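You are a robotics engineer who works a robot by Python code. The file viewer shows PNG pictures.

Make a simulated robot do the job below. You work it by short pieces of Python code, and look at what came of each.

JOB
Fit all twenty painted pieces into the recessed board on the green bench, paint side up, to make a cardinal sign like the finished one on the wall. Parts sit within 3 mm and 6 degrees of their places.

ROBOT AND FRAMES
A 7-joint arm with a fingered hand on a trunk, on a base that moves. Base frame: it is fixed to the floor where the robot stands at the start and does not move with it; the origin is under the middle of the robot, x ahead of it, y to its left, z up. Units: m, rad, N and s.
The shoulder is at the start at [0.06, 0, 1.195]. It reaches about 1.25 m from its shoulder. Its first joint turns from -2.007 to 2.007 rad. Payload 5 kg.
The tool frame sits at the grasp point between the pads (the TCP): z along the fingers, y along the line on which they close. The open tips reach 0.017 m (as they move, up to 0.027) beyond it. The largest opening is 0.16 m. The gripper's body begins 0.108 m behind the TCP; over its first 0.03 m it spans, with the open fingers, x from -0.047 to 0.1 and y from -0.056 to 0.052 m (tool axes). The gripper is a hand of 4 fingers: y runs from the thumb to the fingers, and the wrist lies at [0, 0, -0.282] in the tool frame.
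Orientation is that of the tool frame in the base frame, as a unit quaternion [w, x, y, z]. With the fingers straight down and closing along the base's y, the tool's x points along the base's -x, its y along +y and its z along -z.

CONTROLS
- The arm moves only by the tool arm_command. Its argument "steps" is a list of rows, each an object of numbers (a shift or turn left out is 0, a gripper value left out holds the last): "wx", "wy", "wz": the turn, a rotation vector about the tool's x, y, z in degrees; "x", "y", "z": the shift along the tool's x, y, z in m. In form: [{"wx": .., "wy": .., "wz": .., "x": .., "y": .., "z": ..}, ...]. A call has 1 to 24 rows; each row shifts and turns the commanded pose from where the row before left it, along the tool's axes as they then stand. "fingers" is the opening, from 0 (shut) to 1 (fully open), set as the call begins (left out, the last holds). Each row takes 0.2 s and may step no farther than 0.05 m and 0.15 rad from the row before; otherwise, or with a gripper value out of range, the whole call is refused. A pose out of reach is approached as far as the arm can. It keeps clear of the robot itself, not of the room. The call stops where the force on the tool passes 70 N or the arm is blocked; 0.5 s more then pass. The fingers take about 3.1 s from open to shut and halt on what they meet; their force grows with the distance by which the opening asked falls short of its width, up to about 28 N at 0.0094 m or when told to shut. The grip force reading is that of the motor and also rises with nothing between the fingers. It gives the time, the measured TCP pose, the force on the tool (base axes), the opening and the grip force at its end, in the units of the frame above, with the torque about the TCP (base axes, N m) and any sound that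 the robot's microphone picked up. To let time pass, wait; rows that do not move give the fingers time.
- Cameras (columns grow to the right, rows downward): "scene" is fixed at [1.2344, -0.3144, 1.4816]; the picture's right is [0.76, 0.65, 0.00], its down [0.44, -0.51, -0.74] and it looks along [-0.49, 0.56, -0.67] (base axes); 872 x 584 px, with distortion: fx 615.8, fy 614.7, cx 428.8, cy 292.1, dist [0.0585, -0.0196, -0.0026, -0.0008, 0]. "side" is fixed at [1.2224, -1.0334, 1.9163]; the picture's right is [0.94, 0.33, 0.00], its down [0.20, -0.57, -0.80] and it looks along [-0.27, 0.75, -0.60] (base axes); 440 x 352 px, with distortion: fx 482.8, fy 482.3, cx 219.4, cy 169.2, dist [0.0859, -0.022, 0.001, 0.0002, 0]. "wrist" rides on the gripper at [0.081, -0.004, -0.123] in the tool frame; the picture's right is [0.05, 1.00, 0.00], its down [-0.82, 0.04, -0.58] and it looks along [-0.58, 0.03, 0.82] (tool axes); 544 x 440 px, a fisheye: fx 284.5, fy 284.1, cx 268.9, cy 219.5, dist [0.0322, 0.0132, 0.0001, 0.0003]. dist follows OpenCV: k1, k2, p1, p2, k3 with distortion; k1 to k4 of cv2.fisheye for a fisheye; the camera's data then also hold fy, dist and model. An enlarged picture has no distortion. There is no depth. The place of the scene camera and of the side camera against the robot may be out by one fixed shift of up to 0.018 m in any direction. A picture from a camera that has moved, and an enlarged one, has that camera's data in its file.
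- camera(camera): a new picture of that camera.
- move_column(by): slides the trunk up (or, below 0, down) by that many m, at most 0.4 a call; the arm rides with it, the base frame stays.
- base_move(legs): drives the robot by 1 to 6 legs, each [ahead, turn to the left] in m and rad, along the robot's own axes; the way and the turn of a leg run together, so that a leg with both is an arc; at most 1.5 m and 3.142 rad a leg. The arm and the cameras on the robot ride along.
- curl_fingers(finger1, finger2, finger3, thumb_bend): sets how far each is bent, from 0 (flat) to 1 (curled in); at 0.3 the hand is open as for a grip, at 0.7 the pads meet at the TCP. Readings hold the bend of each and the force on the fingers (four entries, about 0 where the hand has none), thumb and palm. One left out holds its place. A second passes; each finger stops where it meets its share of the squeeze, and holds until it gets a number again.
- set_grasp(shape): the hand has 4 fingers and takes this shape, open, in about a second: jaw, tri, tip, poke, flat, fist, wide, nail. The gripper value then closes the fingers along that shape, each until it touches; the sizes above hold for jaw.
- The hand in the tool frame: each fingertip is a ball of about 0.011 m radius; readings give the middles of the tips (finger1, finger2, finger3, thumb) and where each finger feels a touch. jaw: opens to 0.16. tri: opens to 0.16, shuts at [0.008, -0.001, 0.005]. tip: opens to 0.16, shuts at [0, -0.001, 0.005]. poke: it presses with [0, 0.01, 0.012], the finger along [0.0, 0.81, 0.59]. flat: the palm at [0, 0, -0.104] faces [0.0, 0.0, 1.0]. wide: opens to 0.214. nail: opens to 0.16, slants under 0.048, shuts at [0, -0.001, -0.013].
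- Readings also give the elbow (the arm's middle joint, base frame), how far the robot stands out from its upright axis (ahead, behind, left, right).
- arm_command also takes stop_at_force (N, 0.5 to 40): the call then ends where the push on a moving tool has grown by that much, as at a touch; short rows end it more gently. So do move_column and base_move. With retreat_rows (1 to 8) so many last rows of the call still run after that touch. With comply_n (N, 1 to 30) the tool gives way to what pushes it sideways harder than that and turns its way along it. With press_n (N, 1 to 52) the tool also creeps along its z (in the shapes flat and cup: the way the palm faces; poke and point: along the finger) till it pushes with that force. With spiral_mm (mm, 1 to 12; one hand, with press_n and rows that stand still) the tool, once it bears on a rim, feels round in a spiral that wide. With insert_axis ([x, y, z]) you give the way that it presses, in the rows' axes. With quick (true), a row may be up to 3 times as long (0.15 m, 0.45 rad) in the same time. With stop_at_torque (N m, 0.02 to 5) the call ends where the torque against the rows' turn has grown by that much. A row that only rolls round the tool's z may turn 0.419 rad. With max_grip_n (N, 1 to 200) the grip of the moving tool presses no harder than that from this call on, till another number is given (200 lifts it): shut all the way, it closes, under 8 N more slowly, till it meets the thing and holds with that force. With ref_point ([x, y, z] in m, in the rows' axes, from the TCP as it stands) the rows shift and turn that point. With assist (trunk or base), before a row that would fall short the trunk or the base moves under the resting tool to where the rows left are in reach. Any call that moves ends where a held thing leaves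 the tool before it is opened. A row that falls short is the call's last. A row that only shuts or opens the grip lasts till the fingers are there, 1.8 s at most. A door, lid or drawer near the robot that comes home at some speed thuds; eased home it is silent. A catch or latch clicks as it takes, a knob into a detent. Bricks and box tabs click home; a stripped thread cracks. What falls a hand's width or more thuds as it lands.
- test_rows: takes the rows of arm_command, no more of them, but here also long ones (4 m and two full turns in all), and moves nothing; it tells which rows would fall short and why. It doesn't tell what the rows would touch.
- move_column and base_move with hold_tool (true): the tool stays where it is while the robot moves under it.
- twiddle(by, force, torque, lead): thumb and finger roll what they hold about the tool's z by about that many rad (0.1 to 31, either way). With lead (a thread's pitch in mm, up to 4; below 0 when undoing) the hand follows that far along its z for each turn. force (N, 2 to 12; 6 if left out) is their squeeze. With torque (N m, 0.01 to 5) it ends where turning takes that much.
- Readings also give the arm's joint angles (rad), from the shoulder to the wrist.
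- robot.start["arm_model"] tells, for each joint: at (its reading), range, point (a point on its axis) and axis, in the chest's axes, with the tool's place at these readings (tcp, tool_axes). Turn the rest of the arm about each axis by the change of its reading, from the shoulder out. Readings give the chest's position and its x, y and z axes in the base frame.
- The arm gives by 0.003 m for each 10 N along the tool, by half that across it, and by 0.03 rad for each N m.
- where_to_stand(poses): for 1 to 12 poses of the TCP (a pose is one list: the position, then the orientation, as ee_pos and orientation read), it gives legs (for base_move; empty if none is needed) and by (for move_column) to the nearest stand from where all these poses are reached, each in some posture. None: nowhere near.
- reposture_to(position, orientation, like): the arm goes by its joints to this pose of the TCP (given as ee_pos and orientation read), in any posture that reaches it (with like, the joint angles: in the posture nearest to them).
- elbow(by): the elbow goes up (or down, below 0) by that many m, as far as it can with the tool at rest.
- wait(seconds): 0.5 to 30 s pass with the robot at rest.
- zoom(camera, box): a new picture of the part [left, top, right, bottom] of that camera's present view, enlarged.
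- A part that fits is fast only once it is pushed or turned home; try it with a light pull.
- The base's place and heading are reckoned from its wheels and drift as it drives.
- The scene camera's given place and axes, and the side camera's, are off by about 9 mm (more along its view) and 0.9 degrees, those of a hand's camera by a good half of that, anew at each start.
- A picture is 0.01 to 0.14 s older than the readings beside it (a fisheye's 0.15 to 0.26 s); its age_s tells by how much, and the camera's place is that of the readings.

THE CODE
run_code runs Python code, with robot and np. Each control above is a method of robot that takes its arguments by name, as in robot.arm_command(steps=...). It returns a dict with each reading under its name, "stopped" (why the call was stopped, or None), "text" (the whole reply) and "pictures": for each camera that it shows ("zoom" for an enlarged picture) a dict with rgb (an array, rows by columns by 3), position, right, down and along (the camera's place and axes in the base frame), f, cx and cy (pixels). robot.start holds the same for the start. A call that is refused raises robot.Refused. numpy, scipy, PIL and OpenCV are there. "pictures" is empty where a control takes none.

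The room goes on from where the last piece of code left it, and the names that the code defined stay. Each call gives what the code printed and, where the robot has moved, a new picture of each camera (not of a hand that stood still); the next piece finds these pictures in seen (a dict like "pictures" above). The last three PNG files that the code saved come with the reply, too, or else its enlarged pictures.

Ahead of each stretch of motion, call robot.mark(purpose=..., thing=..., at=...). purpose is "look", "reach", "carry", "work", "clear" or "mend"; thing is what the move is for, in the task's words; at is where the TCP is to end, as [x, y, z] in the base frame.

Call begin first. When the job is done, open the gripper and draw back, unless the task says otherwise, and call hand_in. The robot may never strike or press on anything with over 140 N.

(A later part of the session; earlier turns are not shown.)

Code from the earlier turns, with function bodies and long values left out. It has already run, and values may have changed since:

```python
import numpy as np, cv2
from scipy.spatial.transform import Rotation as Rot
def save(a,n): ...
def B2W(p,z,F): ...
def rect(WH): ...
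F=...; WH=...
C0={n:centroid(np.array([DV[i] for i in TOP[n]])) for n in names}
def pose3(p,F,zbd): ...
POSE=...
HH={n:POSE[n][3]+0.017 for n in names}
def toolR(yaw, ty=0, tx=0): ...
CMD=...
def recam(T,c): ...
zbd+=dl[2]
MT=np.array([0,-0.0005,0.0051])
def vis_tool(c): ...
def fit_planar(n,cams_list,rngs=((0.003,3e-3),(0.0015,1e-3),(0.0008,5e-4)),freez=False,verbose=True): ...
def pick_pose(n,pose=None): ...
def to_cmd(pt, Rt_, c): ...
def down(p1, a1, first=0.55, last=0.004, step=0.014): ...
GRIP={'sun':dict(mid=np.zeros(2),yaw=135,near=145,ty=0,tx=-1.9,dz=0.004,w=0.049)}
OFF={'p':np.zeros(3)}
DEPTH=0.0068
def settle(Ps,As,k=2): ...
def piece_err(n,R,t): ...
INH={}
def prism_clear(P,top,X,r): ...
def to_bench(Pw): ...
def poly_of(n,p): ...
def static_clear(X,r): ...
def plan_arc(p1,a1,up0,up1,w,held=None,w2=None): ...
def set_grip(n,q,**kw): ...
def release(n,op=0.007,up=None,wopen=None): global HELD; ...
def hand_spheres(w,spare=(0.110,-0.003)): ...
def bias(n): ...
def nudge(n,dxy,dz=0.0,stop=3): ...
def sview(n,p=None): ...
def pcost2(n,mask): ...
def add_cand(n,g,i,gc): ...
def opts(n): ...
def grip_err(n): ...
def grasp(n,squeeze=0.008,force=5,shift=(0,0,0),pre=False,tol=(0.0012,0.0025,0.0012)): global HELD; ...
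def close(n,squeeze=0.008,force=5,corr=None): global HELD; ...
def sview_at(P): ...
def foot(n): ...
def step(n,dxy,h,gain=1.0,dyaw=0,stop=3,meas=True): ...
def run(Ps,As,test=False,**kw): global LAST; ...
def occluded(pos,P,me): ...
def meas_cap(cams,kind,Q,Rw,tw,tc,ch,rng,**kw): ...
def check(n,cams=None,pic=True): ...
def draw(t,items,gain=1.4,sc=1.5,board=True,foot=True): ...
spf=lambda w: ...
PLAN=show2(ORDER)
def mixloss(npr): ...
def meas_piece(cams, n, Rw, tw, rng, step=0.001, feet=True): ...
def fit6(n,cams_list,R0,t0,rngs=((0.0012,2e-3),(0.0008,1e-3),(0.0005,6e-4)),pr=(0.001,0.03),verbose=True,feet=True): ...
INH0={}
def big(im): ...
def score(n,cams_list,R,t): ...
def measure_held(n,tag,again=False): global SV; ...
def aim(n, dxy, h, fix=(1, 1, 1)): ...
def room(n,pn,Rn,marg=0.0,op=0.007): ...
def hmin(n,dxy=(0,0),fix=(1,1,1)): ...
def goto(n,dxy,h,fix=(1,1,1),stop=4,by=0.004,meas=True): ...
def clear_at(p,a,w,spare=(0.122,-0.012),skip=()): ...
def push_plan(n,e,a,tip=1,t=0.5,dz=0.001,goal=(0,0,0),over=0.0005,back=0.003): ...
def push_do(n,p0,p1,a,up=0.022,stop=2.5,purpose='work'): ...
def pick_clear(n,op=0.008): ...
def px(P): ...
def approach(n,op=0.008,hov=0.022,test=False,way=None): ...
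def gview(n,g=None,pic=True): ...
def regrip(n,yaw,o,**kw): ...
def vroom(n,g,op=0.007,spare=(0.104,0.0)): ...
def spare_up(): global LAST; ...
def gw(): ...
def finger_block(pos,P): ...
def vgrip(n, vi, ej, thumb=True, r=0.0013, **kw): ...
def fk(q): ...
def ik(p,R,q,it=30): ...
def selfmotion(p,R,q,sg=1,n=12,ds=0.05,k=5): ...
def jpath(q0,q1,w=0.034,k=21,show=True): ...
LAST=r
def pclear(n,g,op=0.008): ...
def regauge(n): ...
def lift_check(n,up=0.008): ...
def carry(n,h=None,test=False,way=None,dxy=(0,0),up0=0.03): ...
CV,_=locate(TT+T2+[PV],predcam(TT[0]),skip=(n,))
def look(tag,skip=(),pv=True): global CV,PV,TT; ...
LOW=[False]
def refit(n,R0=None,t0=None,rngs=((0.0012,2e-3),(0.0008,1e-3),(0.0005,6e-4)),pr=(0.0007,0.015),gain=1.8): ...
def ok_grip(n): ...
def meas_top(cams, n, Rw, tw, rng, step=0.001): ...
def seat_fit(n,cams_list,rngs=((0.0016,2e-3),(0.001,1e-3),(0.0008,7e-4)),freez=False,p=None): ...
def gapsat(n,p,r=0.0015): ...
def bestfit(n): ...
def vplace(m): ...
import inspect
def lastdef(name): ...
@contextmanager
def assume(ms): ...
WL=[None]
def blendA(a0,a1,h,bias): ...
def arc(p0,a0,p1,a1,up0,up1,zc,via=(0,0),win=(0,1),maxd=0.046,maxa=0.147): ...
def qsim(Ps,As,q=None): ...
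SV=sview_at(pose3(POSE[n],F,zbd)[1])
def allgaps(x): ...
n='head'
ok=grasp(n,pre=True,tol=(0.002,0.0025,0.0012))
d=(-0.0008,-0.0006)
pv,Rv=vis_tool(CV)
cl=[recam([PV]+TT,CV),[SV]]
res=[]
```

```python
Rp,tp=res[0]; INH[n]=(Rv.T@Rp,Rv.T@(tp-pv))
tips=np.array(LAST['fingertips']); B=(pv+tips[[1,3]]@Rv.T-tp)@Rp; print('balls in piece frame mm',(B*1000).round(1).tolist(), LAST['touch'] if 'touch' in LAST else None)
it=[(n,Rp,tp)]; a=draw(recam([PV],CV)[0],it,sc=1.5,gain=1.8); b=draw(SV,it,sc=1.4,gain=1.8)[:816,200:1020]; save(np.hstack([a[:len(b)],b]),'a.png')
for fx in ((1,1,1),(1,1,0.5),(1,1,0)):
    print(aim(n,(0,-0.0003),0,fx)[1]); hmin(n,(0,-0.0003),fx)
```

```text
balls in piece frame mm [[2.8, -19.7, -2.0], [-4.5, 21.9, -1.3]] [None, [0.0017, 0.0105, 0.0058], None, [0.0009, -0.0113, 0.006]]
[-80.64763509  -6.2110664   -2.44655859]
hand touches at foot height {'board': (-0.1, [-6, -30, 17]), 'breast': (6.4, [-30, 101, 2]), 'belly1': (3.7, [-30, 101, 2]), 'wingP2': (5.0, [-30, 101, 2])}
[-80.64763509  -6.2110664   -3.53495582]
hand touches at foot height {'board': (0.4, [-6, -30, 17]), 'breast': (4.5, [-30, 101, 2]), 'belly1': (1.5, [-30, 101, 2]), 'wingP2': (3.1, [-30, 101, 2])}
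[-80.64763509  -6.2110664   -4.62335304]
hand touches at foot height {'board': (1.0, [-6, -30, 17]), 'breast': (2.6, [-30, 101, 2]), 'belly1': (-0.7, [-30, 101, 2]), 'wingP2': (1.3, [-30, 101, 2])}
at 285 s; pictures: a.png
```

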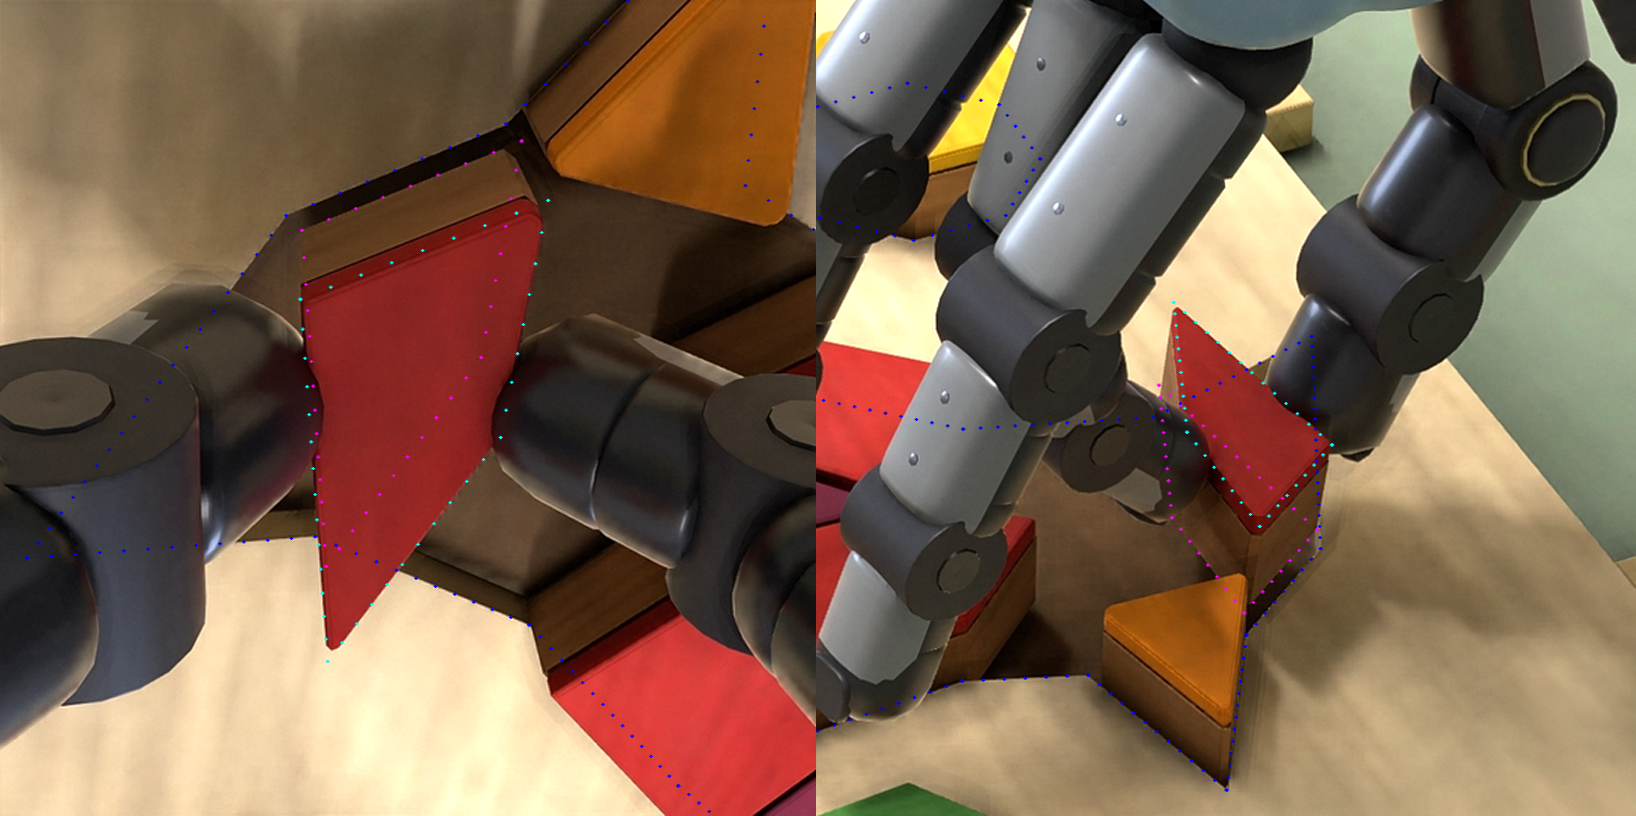

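```python
INH0[n]=INH[n]; r=goto(n,(-0.0003,-0.0003),0.0052,fix=(1,1,0.35),stop=3.5,by=0.004); print(LAST['finger forces']); hmin(n,(0,-0.0003),(0,0,0))
```

```text
step mm [-3.6   1.52 -7.84] deg [ 0.1  -5.26  0.76]
t 286.2 F [-1.0, -0.3, 0.6] w 0.0184 ff [0.1, 3.9, 0.1, 0.0, 3.9, 0.1] bend [0.22, 0.66, 0.22, 0.65] q [-0.745, 0.96, -0.815, 2.007, 0.977, 0.635, 1.927] err [-0.2 -0.6 -0.1] trunk -0.55
mean F [-0.14, 0.13, -0.6] touch [None, [0.0009, 0.011, 0.0057], None, [0.0008, -0.0113, 0.0051]]
locate [-0.7 -0.2 -0.   0.1  0.6  0. ] {'board': (124, 0.09)}
head down vis-cmd [-1.67 -0.28 -1.44] [ 0.    0.04 -0.  ]
starts [(165, 99), (162, 2), (154, 0), (147, -2)]
head fit6 mm [ 0.04 -0.02 -0.05] deg [-0.07  0.22 -0.02] [{f0: (15, -0.01), f2: (33, 0.02), f3: (31, 0.02), n1: (22, 0.02), b1: (22, 0.0)}, {f2: (35, -0.01), n0: (10, 0.02), n1: (22, 0.0), b0: (8, -0.01), b1: (22, -0.02)}]
head off mm top [-0.99 -0.21] bottom [-0.99 -0.74] over floor 5.15 tilt/yaw [-1.23 -0.    0.06]
in-hand drift mm [0.04 0.01 0.05] deg [-0.13 -0.19 -0.01]
gaps {'wall': 1.77, 'beak': 3.36}
[0.1, 3.9, 0.1, 0.0, 3.9, 0.1]
hand touches at foot height {'board': (0.4, [-6, -30, 17]), 'breast': (4.5, [-30, 101, 2]), 'belly1': (1.5, [-30, 101, 2]), 'wingP2': (3.0, [-30, 101, 2])}
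at 286 s; pictures: scene, wrist, side, a.png
```

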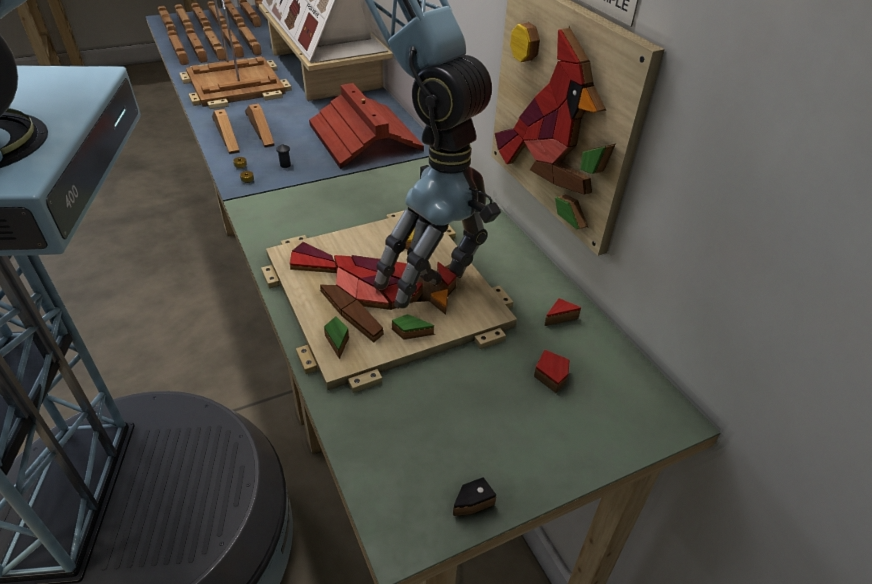

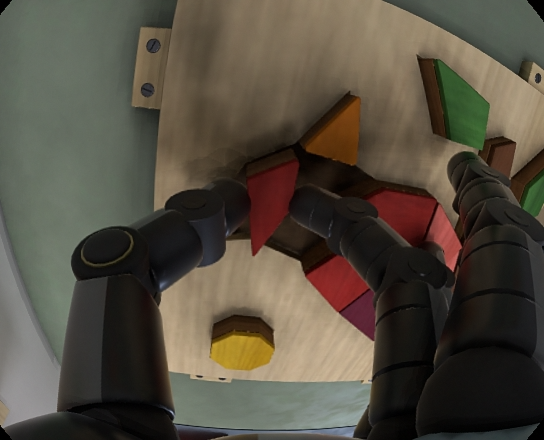

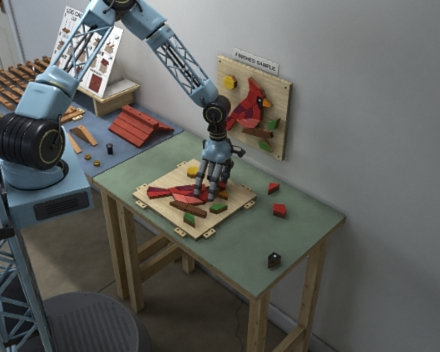

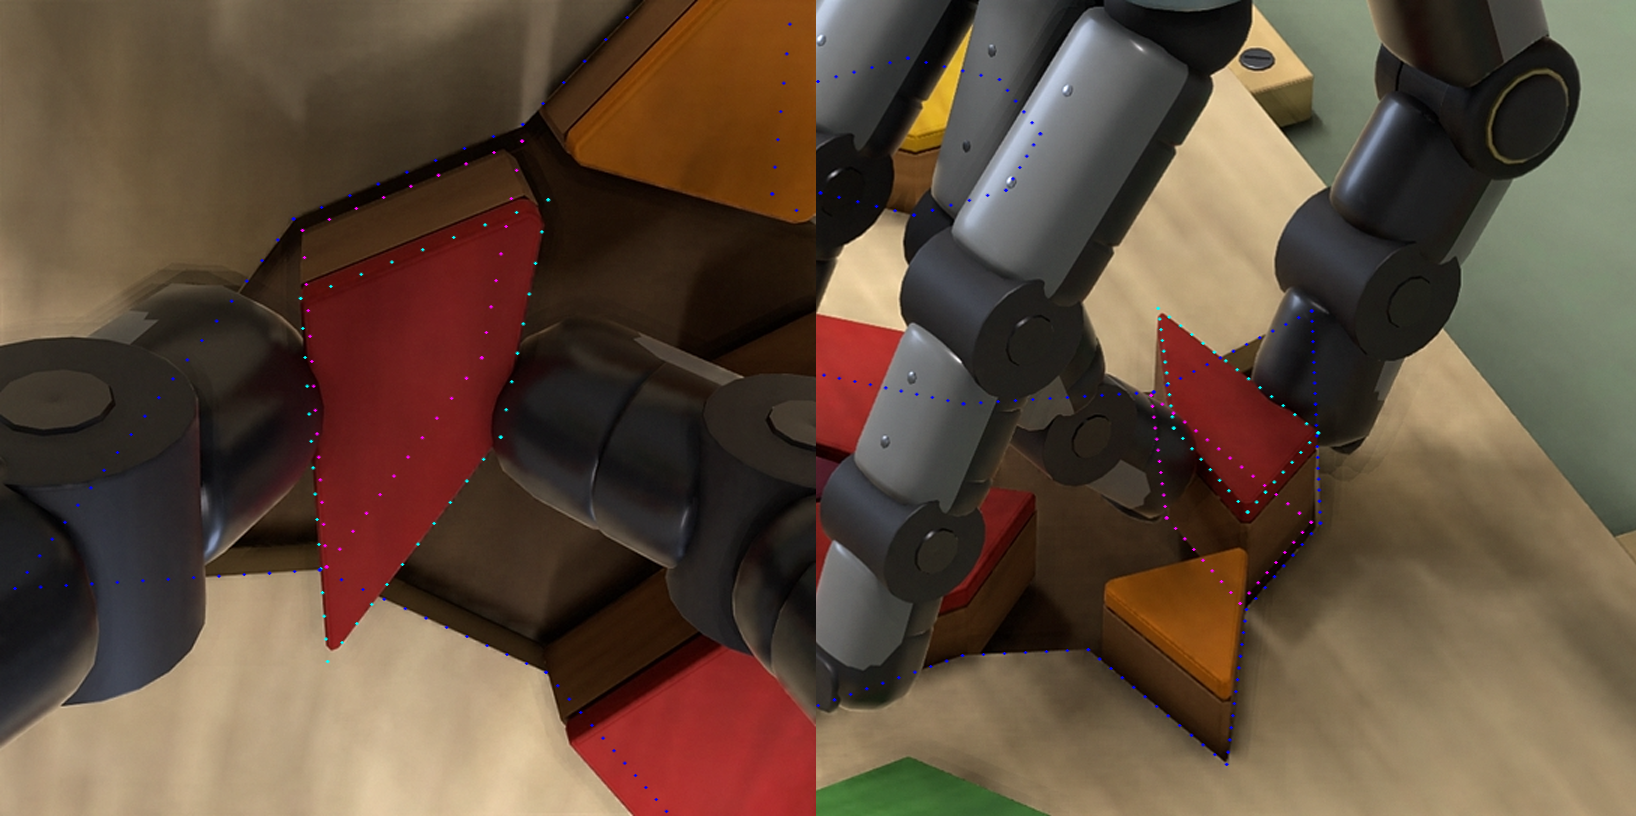

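```python
r=nudge(n,np.array([0.0,-0.0005]),dz=0,stop=4); print(LAST['finger forces'])
```

```text
nudge mm [0.99 0.24]
t 287.2 F [0.3, 0.1, 0.3] w 0.0184 ff [0.1, 4.0, 0.0, 0.1, 3.9, 0.1] bend [0.22, 0.66, 0.22, 0.65] q [-0.744, 0.96, -0.815, 2.007, 0.977, 0.635, 1.925] err [-0.7 -0.7 -0.8] trunk -0.55
mean F [0.17, 0.01, -0.25]
locate [-0.5 -0.  -0.5  0.3  1.3  0.1] {'board': (121, 0.08)}
head home vis-cmd [-2.35 -0.27 -1.88] [ 0.01  0.08 -0.  ]
starts [(164, 2), (162, 0), (159, 99), (159, -2)]
head fit6 mm [-0.01  0.01 -0.03] deg [-0.11 -0.06  0.06] [{f0: (15, 0.01), f2: (33, 0.01), f3: (31, 0.01), n1: (22, -0.0), b1: (22, -0.0)}, {f2: (35, -0.01), n0: (10, -0.01), n1: (22, 0.02), b0: (6, -0.02), b1: (19, 0.01)}]
head off mm top [-0.64 -0.28] bottom [-0.71 -0.7 ] over floor 4.61 tilt/yaw [-0.98  0.15  0.04]
in-hand drift mm [-0.03  0.02  0.1 ] deg [ 0.26 -0.07  0.05]
gaps {'wall': 1.52, 'beak': 3.1}
[0.1, 4.0, 0.0, 0.1, 3.9, 0.1]
at 287 s; pictures: scene, wrist, side, a.png
```

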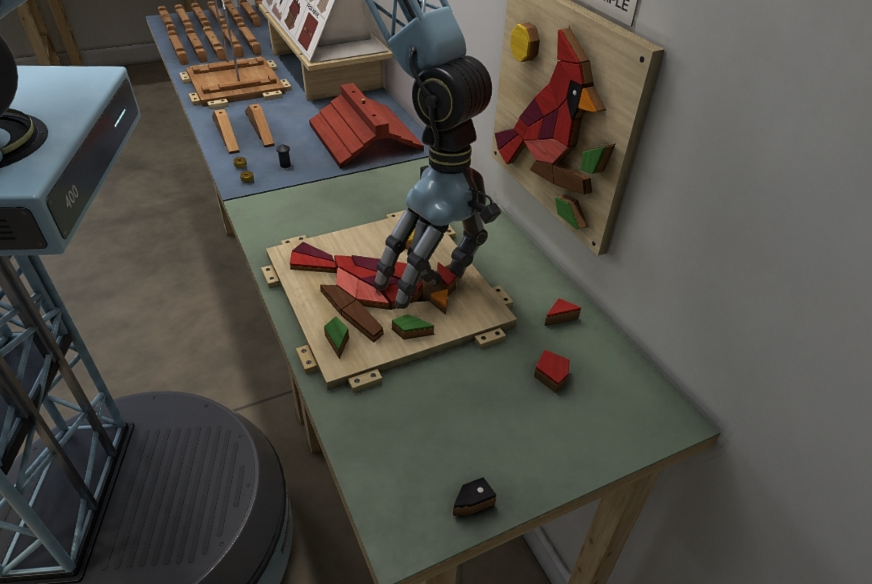

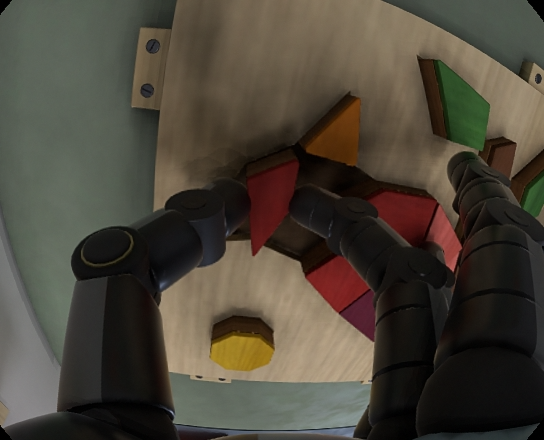

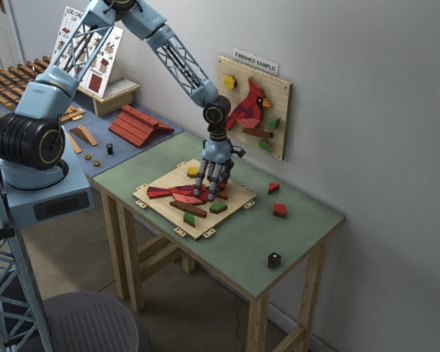

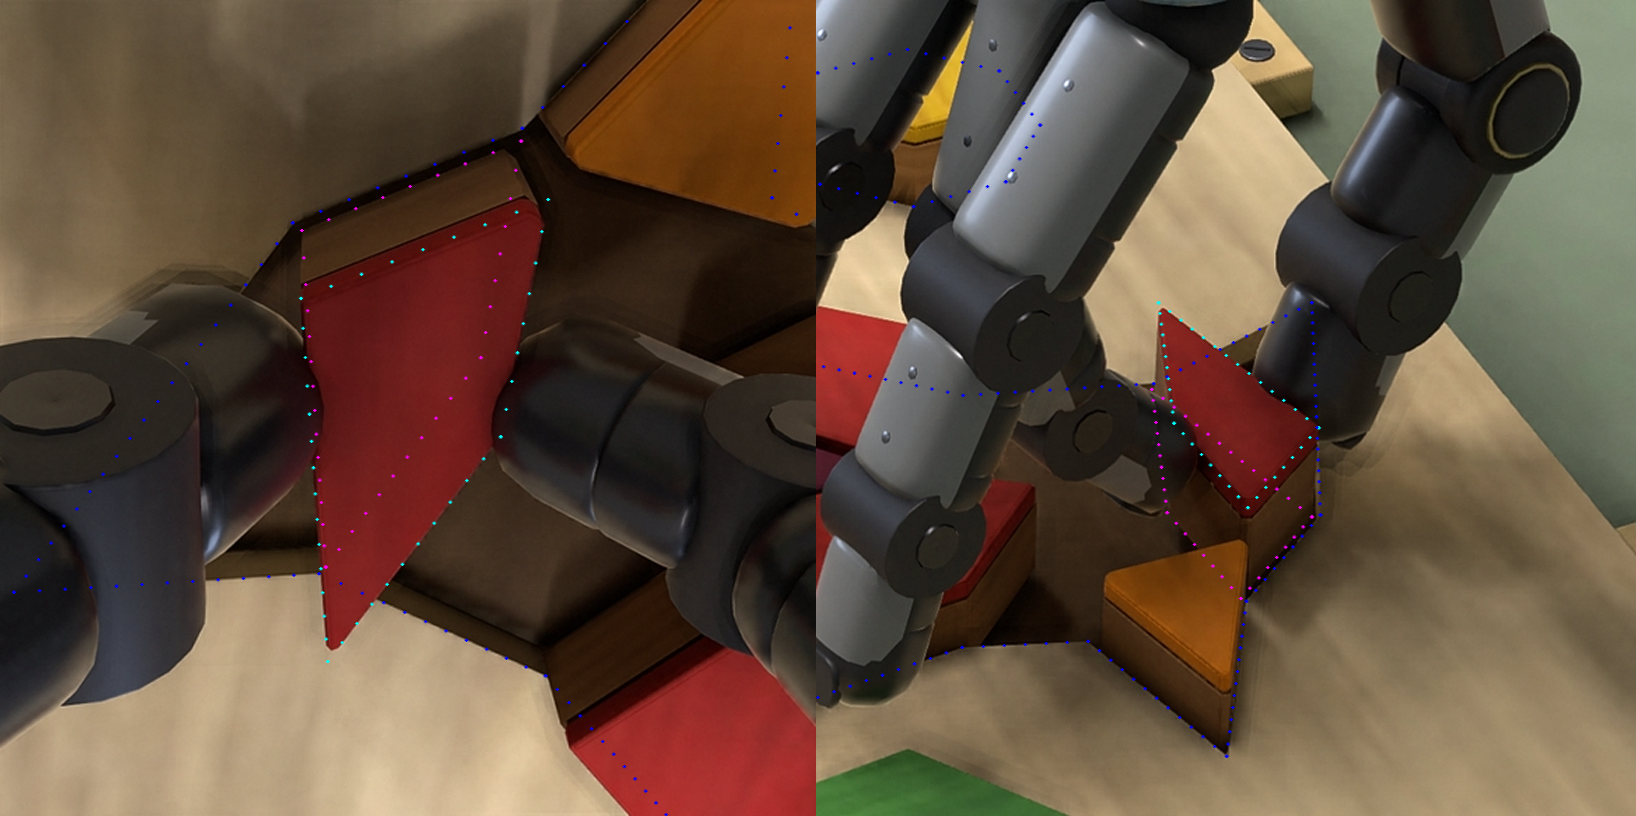

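```python
r=nudge(n,np.array([0.0,-0.0002]),dz=0.0002,stop=4); print(LAST['finger forces'])
e,h0,rv=foot(n); print(e*1000,h0*1000,rv)
f=LAST['finger forces']
if np.abs(e-[0,-0.0003]).max()<0.00055 and abs(f[1]-f[4])<0.4:
    release(n,op=0.006); SV=sview_at(pose3(POSE[n],F,zbd)[1]); q=seat_fit(n,[recam([PV]+TT,CV),[SV]],freez=True)
```

```text
nudge mm [0.71 0.5 ]
t 288.2 F [-0.3, 0.1, 0.2] w 0.0184 ff [0.0, 3.9, 0.0, 0.0, 3.9, 0.1] bend [0.22, 0.66, 0.22, 0.65] q [-0.742, 0.962, -0.815, 2.005, 0.976, 0.635, 1.925] err [ 0.6 -0.7 -0.7] trunk -0.55
mean F [0.05, -0.16, -0.06]
locate [ 0.6 -0.1 -0.5 -0.1  1.2  0.1] {'board': (128, 0.09)}
head home vis-cmd [-1.85 -0.37 -2.27] [ 0.01  0.07 -0.02]
starts [(134, 99), (130, 2), (117, 0), (109, -2)]
head fit6 mm [ 0.02 -0.01  0.04] deg [ 0.04  0.1  -0.05] [{f0: (15, -0.02), f2: (33, -0.01), f3: (31, 0.01), n1: (22, 0.0)}, {f2: (35, -0.0), n0: (10, 0.02), n1: (22, 0.02), b0: (6, 0.0)}]
head off mm top [0.57 0.33] bottom [ 0.47 -0.1 ] over floor 4.45 tilt/yaw [-1.01  0.25 -0.01]
in-hand drift mm [ 0.02  0.01 -0.03] deg [ 0.01 -0.11  0.05]
gaps {'wall': 0.23, 'beak': 2.23}
[0.0, 3.9, 0.0, 0.0, 3.9, 0.1]
[ 0.46651097 -0.10008185] 4.45384310289984 [-1.00718456  0.24991641 -0.00707971]
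t 290.5 F [0.1, 0.3, 0.5] w 0.0266 ff [0.1, 0.0, 0.1, 0.1, 0.1, 0.0] bend [0.04, 0.63, 0.01, 0.63] q [-0.761, 0.935, -0.845, 2.011, 0.944, 0.661, 1.944] err [ 0.5 -1.4 -1.4] trunk -0.55
locate [ 1.  -0.1 -0.6  0.4  1.4  0.2] {'board': (197, 0.1)}
head up vis-cmd [-1.06 -0.44 -2.74] [ 0.01  0.08 -0.  ]
head fit6 mm [ 0.56 -0.26  0.42] deg [0.03 0.28 0.17] [{f0: (22, 0.03), f2: (42, 0.02), f3: (31, 0.01), n1: (22, 0.01)}, {f2: (42, 0.0), n0: (21, 0.02), n1: (22, 0.02)}]
head off mm top [ 0.62 -0.01] bottom [ 0.51 -0.05] over floor 0.42 tilt/yaw [-0.09  0.27  0.17]
head seated at [ 0.64 -0.  ] 0.21
head at [ 0.02 -0.09] -0.04 z 0.4 [{0: (21, 0.12), 2: (41, 0.06), 3: (30, -0.01)}, {2: (41, -0.01)}]
at 291 s; pictures: scene, wrist, side, a.png
```

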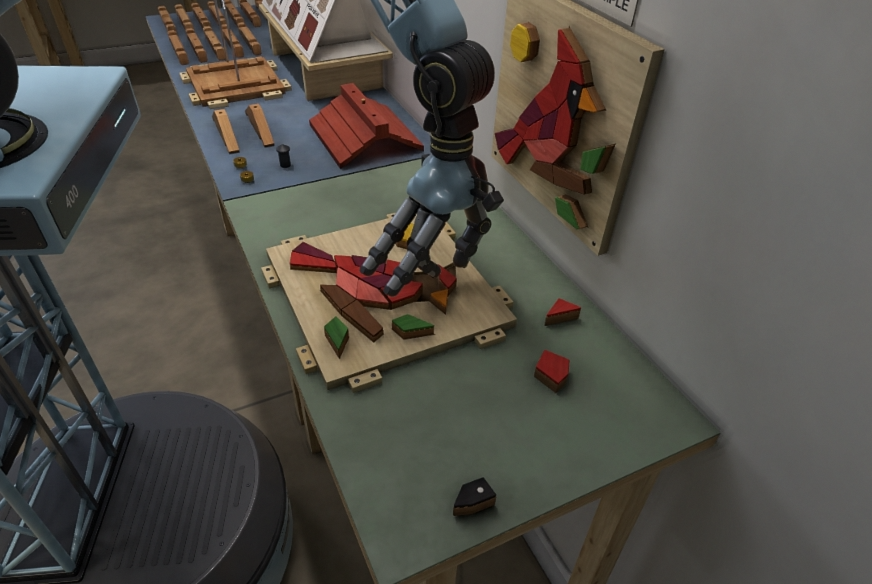

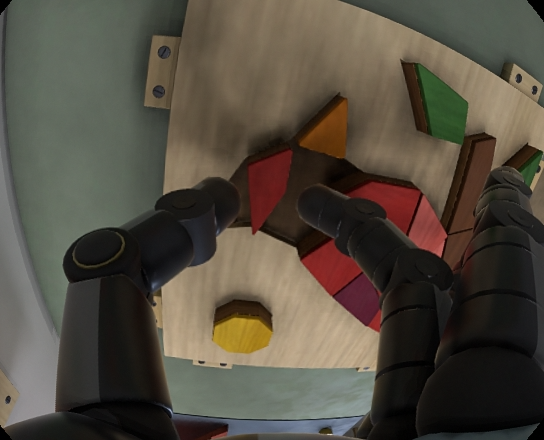

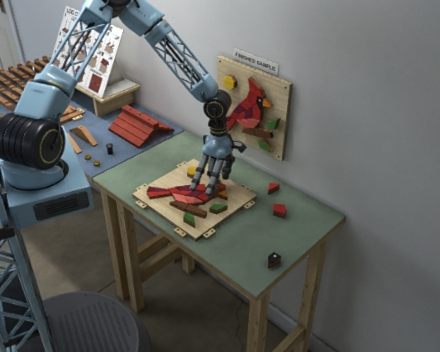

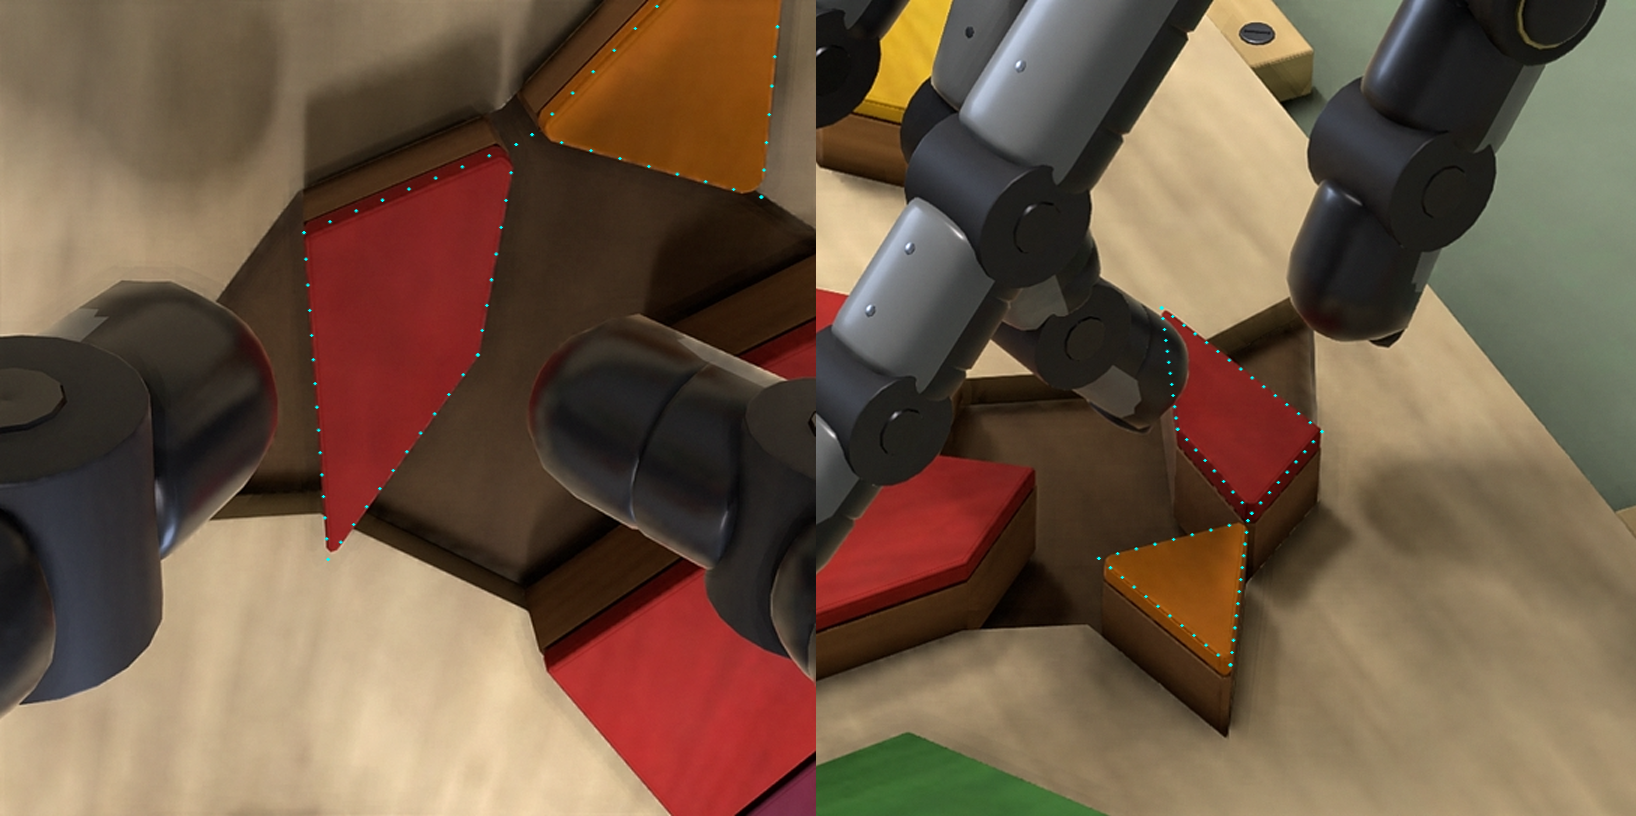

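```python
POSE['head'][:3]=[C0['head'][0]+0.0005,C0['head'][1],np.radians(0.15)]
n='crest'
def vg(dyaw,**kw):
    # corner grip on the crest, the pinch line turned about the corner by dyaw
    set_grip(n,PLAN[n]); import io,contextlib
    with contextlib.redirect_stdout(io.StringIO()): g=vgrip(n,0,1,True,**kw)
    u=np.array([np.cos(np.radians(g['yaw'])),np.sin(np.radians(g['yaw']))]); P1=g['mid']-u*g['w']/2; c=P1+0.0013*u
    y=g['yaw']+dyaw; v=np.array([np.cos(np.radians(y)),np.sin(np.radians(y))]); w=(g['w']-0.0013+0.0095)/np.cos(np.radians(dyaw))-0.0095+0.0013
    g.update(mid=c-0.0013*v+v*w/2,w=w,yaw=y,near=g['near']+dyaw,yplace=g['yplace']+dyaw); return g
def pc2(g):
    old=GRIP.get(n); GRIP[n]=g; pt,at=pick_pose(n); GRIP[n]=old; R=toolR(*at); o=[]
    for w_,sp in ((g['w']+0.007,(0.123,-0.013)),(g['w']-0.003,(0.123,-0.013)),(g['w']-0.003,(0.109,-0.003)),(g['w']-0.003,(0.1006,0.002))):
        S=hand_spheres(w_,sp); X=to_bench(pt+S[:,:3]@R.T); c,cw=static_clear(X,S[:,3]); o.append((round(c.min()*1000,1),round(cw.min()*1000,1),round(prism_clear(poly_of('neck',POSE['neck']),POSE['neck'][3]+0.017,X,S[:,3]).min()*1000,1)))
    S=hand_spheres(g['w']+0.007,(0.123,-0.013)); X=to_bench(pt+[0,0,0.022]+S[:,:3]@R.T); cw=static_clear(X,S[:,3])[1]
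    print('pick',round(at[0]),'(low,wall,neck)',[tuple(map(float,k)) for k in o],'hover wall',round(cw.min()*1000,1),(S[cw.argmin()]*1000).round(),end=' ')
for dyaw in (-3,0,3,6):
  for ty in (-26,):
    for tx in (-3,-5,-7):
        g=vg(dyaw,ty=ty,tx=tx,dz=0.0023+max(0,-tx-3)*0.00045); print(dyaw,ty,tx,end=' '); pc2(g); vroom(n,g,spare=(0.1006,0.002))
g=vg(0,ty=-26,tx=-3,dz=0.0023); GRIP[n]=g; pt,at=pick_pose(n); im=np.full((700,900,3),255,np.uint8); px=lambda P:np.round((np.atleast_2d(P)-[0.08,0.32])*[3000,-3000]).astype(np.int32)
for m in ('crest','neck'): cv2.polylines(im,[px(poly_of(m,POSE[m]))],True,(255,0,0),2)
for sp,col in (((0.123,-0.013),(0,150,0)),((0.1006,0.002),(0,0,255))):
    S=hand_spheres(g['w'],sp); X=to_bench(pt+S[:,:3]@toolR(*at).T)
    for x_,r_ in zip(X,S[:,3]):
        if x_[2]-r_<0.03: cv2.circle(im,tuple(px(x_[:2])[0]),int(r_*3000),col,1); cv2.putText(im,'%.0f'%((x_[2]-r_)*1000),tuple(px(x_[:2])[0]),0,0.4,col,1)
cv2.polylines(im,[px(np.array([[0,0.297],[0.5,0.297]]))],False,(0,0,0),1); cv2.polylines(im,[px(rect(WH))],True,(0,0,0),1); save(im,'g.png')
```

```text
-3 -26 -3 pick -11 (low,wall,neck) [(5.8, 10.8, 0.9), (5.9, 10.8, 0.9), (5.9, 10.8, -5.1), (5.9, 10.8, -3.1)] hover wall 10.8 [  88.   -4. -135.   20.] {'board': (1.0, [-6, -35, 17]), 'head': (6.1, [0, -28, 4])}
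-3 -26 -5 pick -11 (low,wall,neck) [(3.7, 9.7, 3.4), (4.1, 9.7, 3.4), (4.1, 9.7, -4.8), (4.1, 9.7, -2.2)] hover wall 9.7 [  88.   -4. -135.   20.] {'board': (3.1, [-6, -35, 17]), 'head': (8.0, [0, -28, 4])}
-3 -26 -7 pick -11 (low,wall,neck) [(1.7, 8.7, 6.2), (2.2, 8.7, 6.2), (2.2, 8.7, -3.5), (2.2, 8.7, -2.2)] hover wall 6.5 [  88.   -4. -135.   20.] {'board': (5.1, [-6, -35, 17]), 'head': (10.1, [0, -28, 4])}
0 -26 -3 pick -8 (low,wall,neck) [(5.8, 10.6, 6.7), (5.9, 10.6, 6.7), (5.9, 10.6, -1.2), (5.9, 10.6, 0.1)] hover wall 10.6 [  88.   -4. -135.   20.] {'board': (1.0, [-6, -35, 17]), 'head': (6.4, [0, -28, 4])}
0 -26 -5 pick -8 (low,wall,neck) [(3.7, 9.8, 8.4), (4.1, 9.8, 8.4), (4.1, 9.8, 0.8), (4.1, 9.8, 0.9)] hover wall 9.5 [  88.   -4. -135.   20.] {'board': (3.1, [-6, -35, 17]), 'head': (8.3, [0, -28, 4])}
0 -26 -7 pick -8 (low,wall,neck) [(1.7, 9.0, 10.4), (2.2, 9.0, 10.4), (2.2, 9.0, 2.3), (2.2, 9.0, 2.1)] hover wall 5.9 [  88.   -4. -135.   20.] {'board': (5.1, [-6, -35, 17]), 'head': (10.3, [0, -28, 4])}
3 -26 -3 pick -5 (low,wall,neck) [(5.8, 10.4, 12.6), (5.9, 10.4, 12.6), (5.9, 10.4, 4.4), (5.9, 10.4, 4.9)] hover wall 10.4 [  88.   -4. -135.   20.] {'board': (1.0, [-6, -35, 17]), 'head': (6.6, [0, -28, 4])}
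3 -26 -5 pick -5 (low,wall,neck) [(3.7, 9.9, 14.3), (4.1, 9.9, 14.3), (4.1, 9.9, 5.7), (4.1, 9.9, 5.4)] hover wall 8.8 [  88.   -4. -135.   20.] {'board': (3.1, [-6, -35, 17]), 'head': (8.6, [0, -28, 4])}
3 -26 -7 pick -5 (low,wall,neck) [(1.7, 9.4, 15.8), (2.2, 9.4, 15.8), (2.2, 9.4, 7.3), (2.2, 9.4, 6.3)] hover wall 5.5 [  88.   -4. -135.   20.] {'board': (5.1, [-6, -35, 17]), 'head': (10.6, [0, -28, 4])}
6 -26 -3 pick -2 (low,wall,neck) [(5.8, 10.3, 18.0), (5.9, 10.3, 18.0), (5.9, 10.3, 9.9), (5.9, 10.3, 8.9)] hover wall 10.3 [  88.   -4. -135.   20.] {'board': (1.0, [-6, -35, 17]), 'head': (6.9, [0, -28, 4])}
6 -26 -5 pick -2 (low,wall,neck) [(3.7, 10.1, 19.7), (4.1, 10.1, 19.7), (4.1, 10.1, 11.4), (4.1, 10.1, 10.2)] hover wall 8.2 [  88.   -4. -135.   20.] {'board': (3.1, [-6, -35, 17]), 'head': (8.8, [0, -28, 4])}
6 -26 -7 pick -2 (low,wall,neck) [(1.7, 9.9, 21.5), (2.2, 9.9, 21.5), (2.2, 9.9, 12.6), (2.2, 9.9, 11.5)] hover wall 5.1 [  88.   -4. -135.   20.] {'board': (5.1, [-6, -35, 17]), 'head': (10.8, [0, -28, 4])}
at 291 s; pictures: g.png
```

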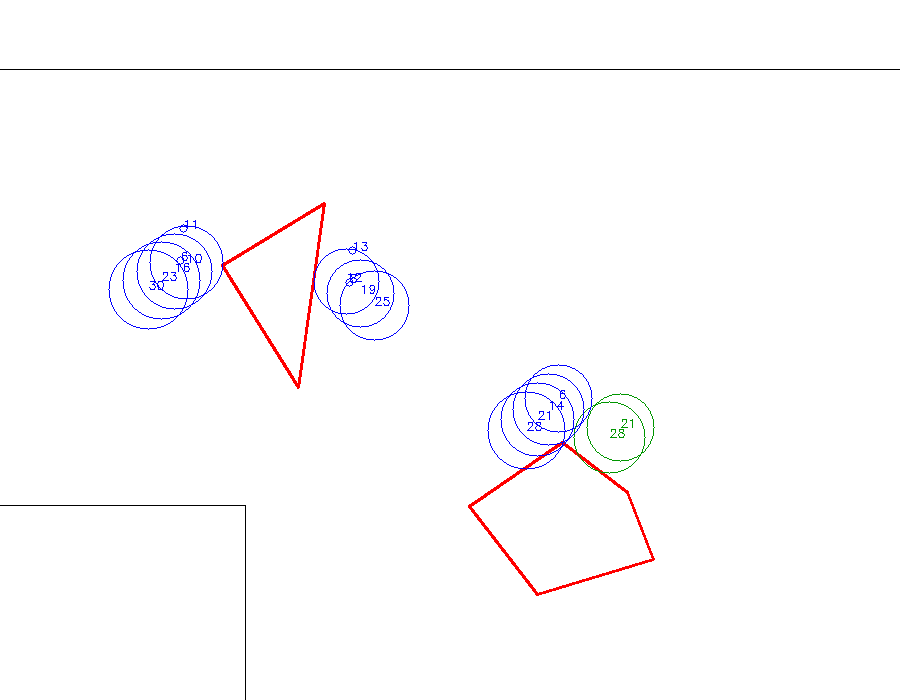

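```python
g=vg(2.2,ty=-26,tx=-2.3,dz=0.0024); GRIP[n]=g; pc2(g); vroom(n,g,spare=(0.1006,0.002)); print(g['near'],g['yplace'],g['w'])
pt,at=pick_pose(n); OFF['p']=np.array([-0.0012,0,-0.002]); SL[:]=[0,0.004]; WL[0]=0
Ps,As=plan_arc(pt-OFF['p']+[0,0,0.022],at,0,0.008,g['w']+0.008,w2=LAST['grip_width']); Q=qsim(Ps,As); print(np.c_[Q.round(2),As.round(0),(to_bench(Ps)*1000).round()])
print(run(Ps,As,test=True))
R=toolR(g['yplace'],g['ty'],g['tx']); pp=B2W(C0[n]+g['mid'],zbd-DEPTH+HH[n]-0.003+0.03,F)-R@MT
P2,A2=arc(pt,at,pp,[g['yplace'],g['ty'],g['tx']],0.03,0.006,pt[2]+0.07); Q2=qsim(P2,A2,Q[-1]); print(Q2.round(2)[::3],Q2[-1].round(2))
```

```text
pick -6 (low,wall,neck) [(6.1, 10.6, 10.2), (6.2, 10.6, 10.2), (6.2, 10.6, 2.2), (4.8, 10.6, 3.3)] hover wall 10.6 [  88.   -4. -135.   20.] {'board': (0.7, [-6, -35, 17]), 'head': (6.3, [0, -28, 4])}
-5.715891403578968 66.44019998937905 0.03013947776966808
path rows 12 clear low 14.6 wall 10.6 ((0, 0), 0)
[[ -0.73   0.89  -0.82   2.02   0.94   0.62   1.82 -74.    -6.    -2.    53.    97.    74.  ]
 [ -0.67   0.86  -0.77   2.01   0.95   0.57   1.66 -67.    -7.    -0.    65.   110.    79.  ]
 [ -0.6    0.83  -0.71   2.     0.95   0.52   1.49 -59.    -8.     1.    79.   124.    83.  ]
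 [ -0.53   0.81  -0.65   1.98   0.97   0.48   1.33 -51.   -10.     3.    93.   140.    84.  ]
 [ -0.44   0.79  -0.57   1.96   0.98   0.43   1.15 -44.   -12.     3.   107.   155.    85.  ]
 [ -0.35   0.78  -0.48   1.94   1.     0.38   0.97 -36.   -14.     4.   122.   171.    84.  ]
 [ -0.25   0.77  -0.38   1.92   1.02   0.32   0.78 -29.   -17.     3.   136.   186.    82.  ]
 [ -0.14   0.77  -0.27   1.9    1.05   0.26   0.58 -21.   -20.     2.   149.   200.    78.  ]
 [ -0.01   0.78  -0.12   1.88   1.07   0.18   0.37 -14.   -23.     1.   161.   213.    72.  ]
 [  0.15   0.8    0.06   1.88   1.08   0.09   0.17  -8.   -25.    -1.   169.   222.    64.  ]
 [  0.22   0.82   0.15   1.87   1.07   0.03   0.1   -6.   -26.    -2.   171.   226.    56.  ]
 [  0.22   0.83   0.15   1.86   1.07   0.03   0.1   -6.   -26.    -2.   171.   228.    51.  ]]
12 every row is in reach

True
[[ 0.25  0.85  0.19  1.86  1.06  0.    0.09]
 [ 0.13  0.74  0.02  1.92  0.92  0.25 -0.03]
 [ 0.21  0.7   0.13  2.01  0.77  0.36 -0.31]
 [ 0.34  0.73  0.27  2.06  0.66  0.43 -0.63]] [ 0.35  0.76  0.29  2.04  0.64  0.44 -0.69]
at 291 s; pictures: scene, wrist, side
```

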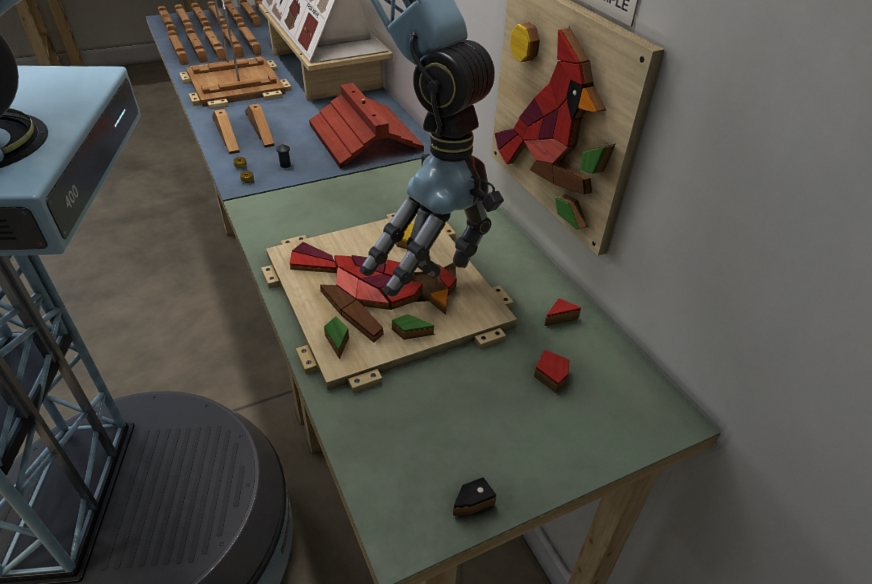

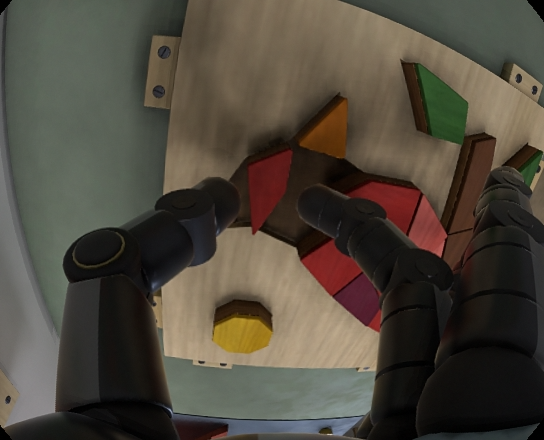

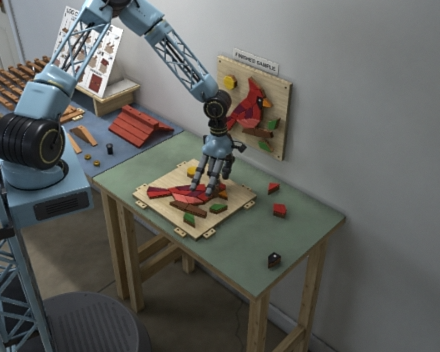

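```python
approach(n); SL[:]=[0,0]; pc2(GRIP[n])
```

```text
path rows 12 clear low 14.6 wall 10.6 ((0, 0), 0)
t 293.9 F [-0.3, 0.7, -0.4] w 0.0362 ff [0.0, 0.0, 0.1, 0.0, 0.0, 0.1] bend [0.01, 0.61, 0.01, 0.61] q [0.22, 0.838, 0.148, 1.861, 1.105, 0.033, 0.061] err [ 0.6 -1.7 -1.3] trunk -0.55
locate [-0.2 -1.4  0.7 -1.2  0.7  3.2] {'neck': (13, 0.12), 'board': (9, 0.13)}
crest hover vis-cmd [-1.38 -1.6  -1.26] [ 0.19  0.08 -0.  ]
crest moved mm [-0.33 -0.12  0.01] deg 0.14 edges [[28, 37, 23]] res 0.23
pick -6 (low,wall,neck) [(6.1, 10.8, 10.2), (6.2, 10.8, 10.2), (6.2, 10.8, 2.2), (4.8, 10.8, 3.4)] hover wall 10.8 [  88.   -4. -135.   20.]
at 294 s; pictures: scene, wrist, side, a.png
```

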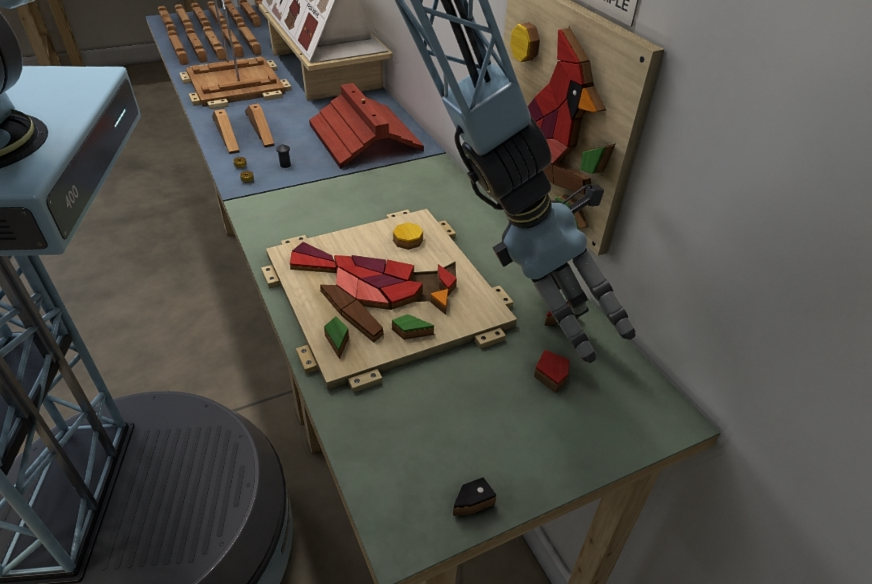

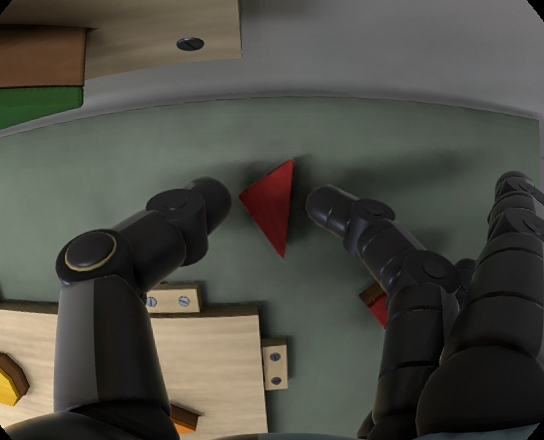

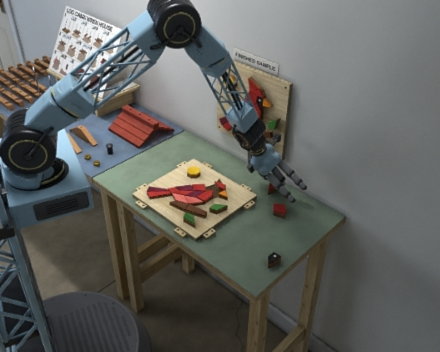

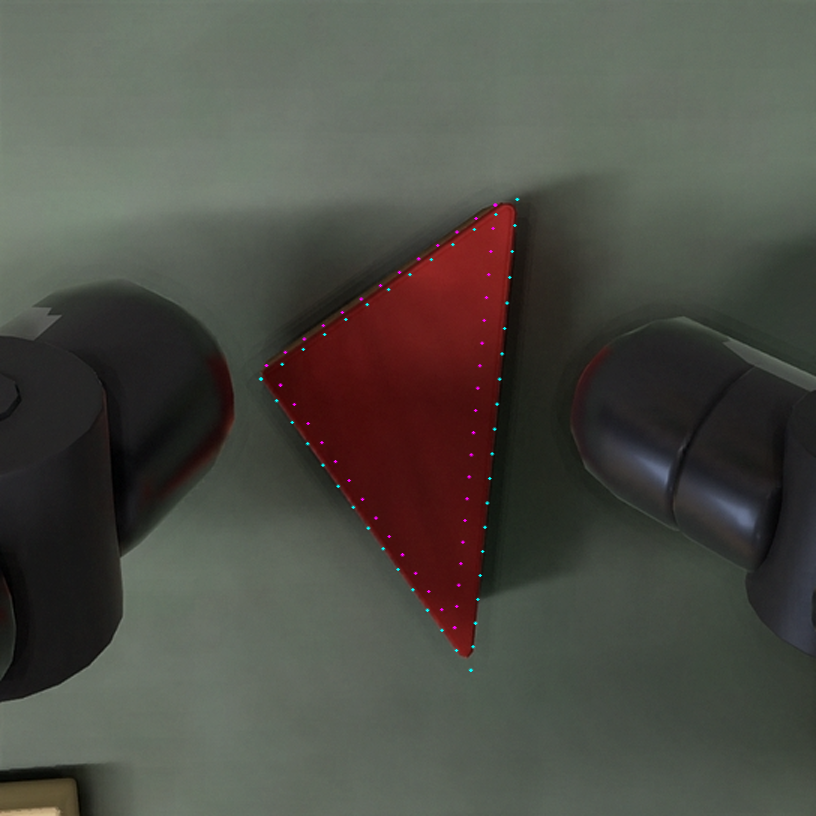

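```python
LOW[0]=True; look(n+' hover',skip=(n,)); POSE[n]=fit_planar(n,[recam([PV]+TT,CV)])
g=GRIP[n]; pt,at=pick_pose(n); p1,a1=to_cmd(pt,toolR(*at),CV); print('step mm',((p1-CMD['p'])*1000).round(1),a1-CMD['a'])
Ps,As=down(p1,a1,first=0.35,last=0.003,step=0.007); r=run(*settle(Ps,As),stop_at_force=5)
look(n+' around',skip=(n,)); POSE[n]=fit_planar(n,[recam([PV]+TT,CV)]); e=grip_err(n)
save(draw(recam([PV],CV)[0],[(n,*pose3(POSE[n],F,zbd))],sc=1.5),'a.png'); print(LAST['fingertips'])
```

```text
locate [ 0.1 -0.4 -0.2 -0.6 -0.9  1.7] {'neck': (14, 0.19), 'board': (49, 0.04)}
crest hover vis-cmd [-1.13 -2.07 -1.47] [ 0.1   0.   -0.06]
crest moved mm [ 0.43 -0.24  0.01] deg -0.1 edges [[28, 37, 23]] res 0.2
step mm [ -0.1   1.7 -22.5] [-0.05703627 -0.00304996  0.06391616]
t 295.4 F [-1.0, 0.4, 0.4] w 0.0362 ff [0.0, 0.1, 0.0, 0.1, 0.0, 0.0] bend [0.01, 0.61, 0.01, 0.61] q [0.278, 0.887, 0.227, 1.85, 1.084, -0.028, 0.044] err [-1.7 -1.4 -1.9] trunk -0.55
locate [-0.1  1.4  2.8 -2.1 -1.   2.2] {'board': (48, 0.06)}
crest around vis-cmd [-1.05 -1.    1.37] [ 0.13  0.08 -0.11]
crest moved mm [0.29 0.62 0.  ] deg 0.01 edges [[28, 37, 23]] res 0.22
grip error mm (x side, y along pinch, z down) [ 0.32 -0.69 -2.83] deg [ 0.03  0.07 -0.05]
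[[0.0297, 0.1253, -0.0149], [0.0001, 0.0283, 0.0069], [-0.0302, 0.1248, -0.0154], [0.0006, -0.0322, 0.0039]]
at 295 s; pictures: scene, wrist, side, a.png
```

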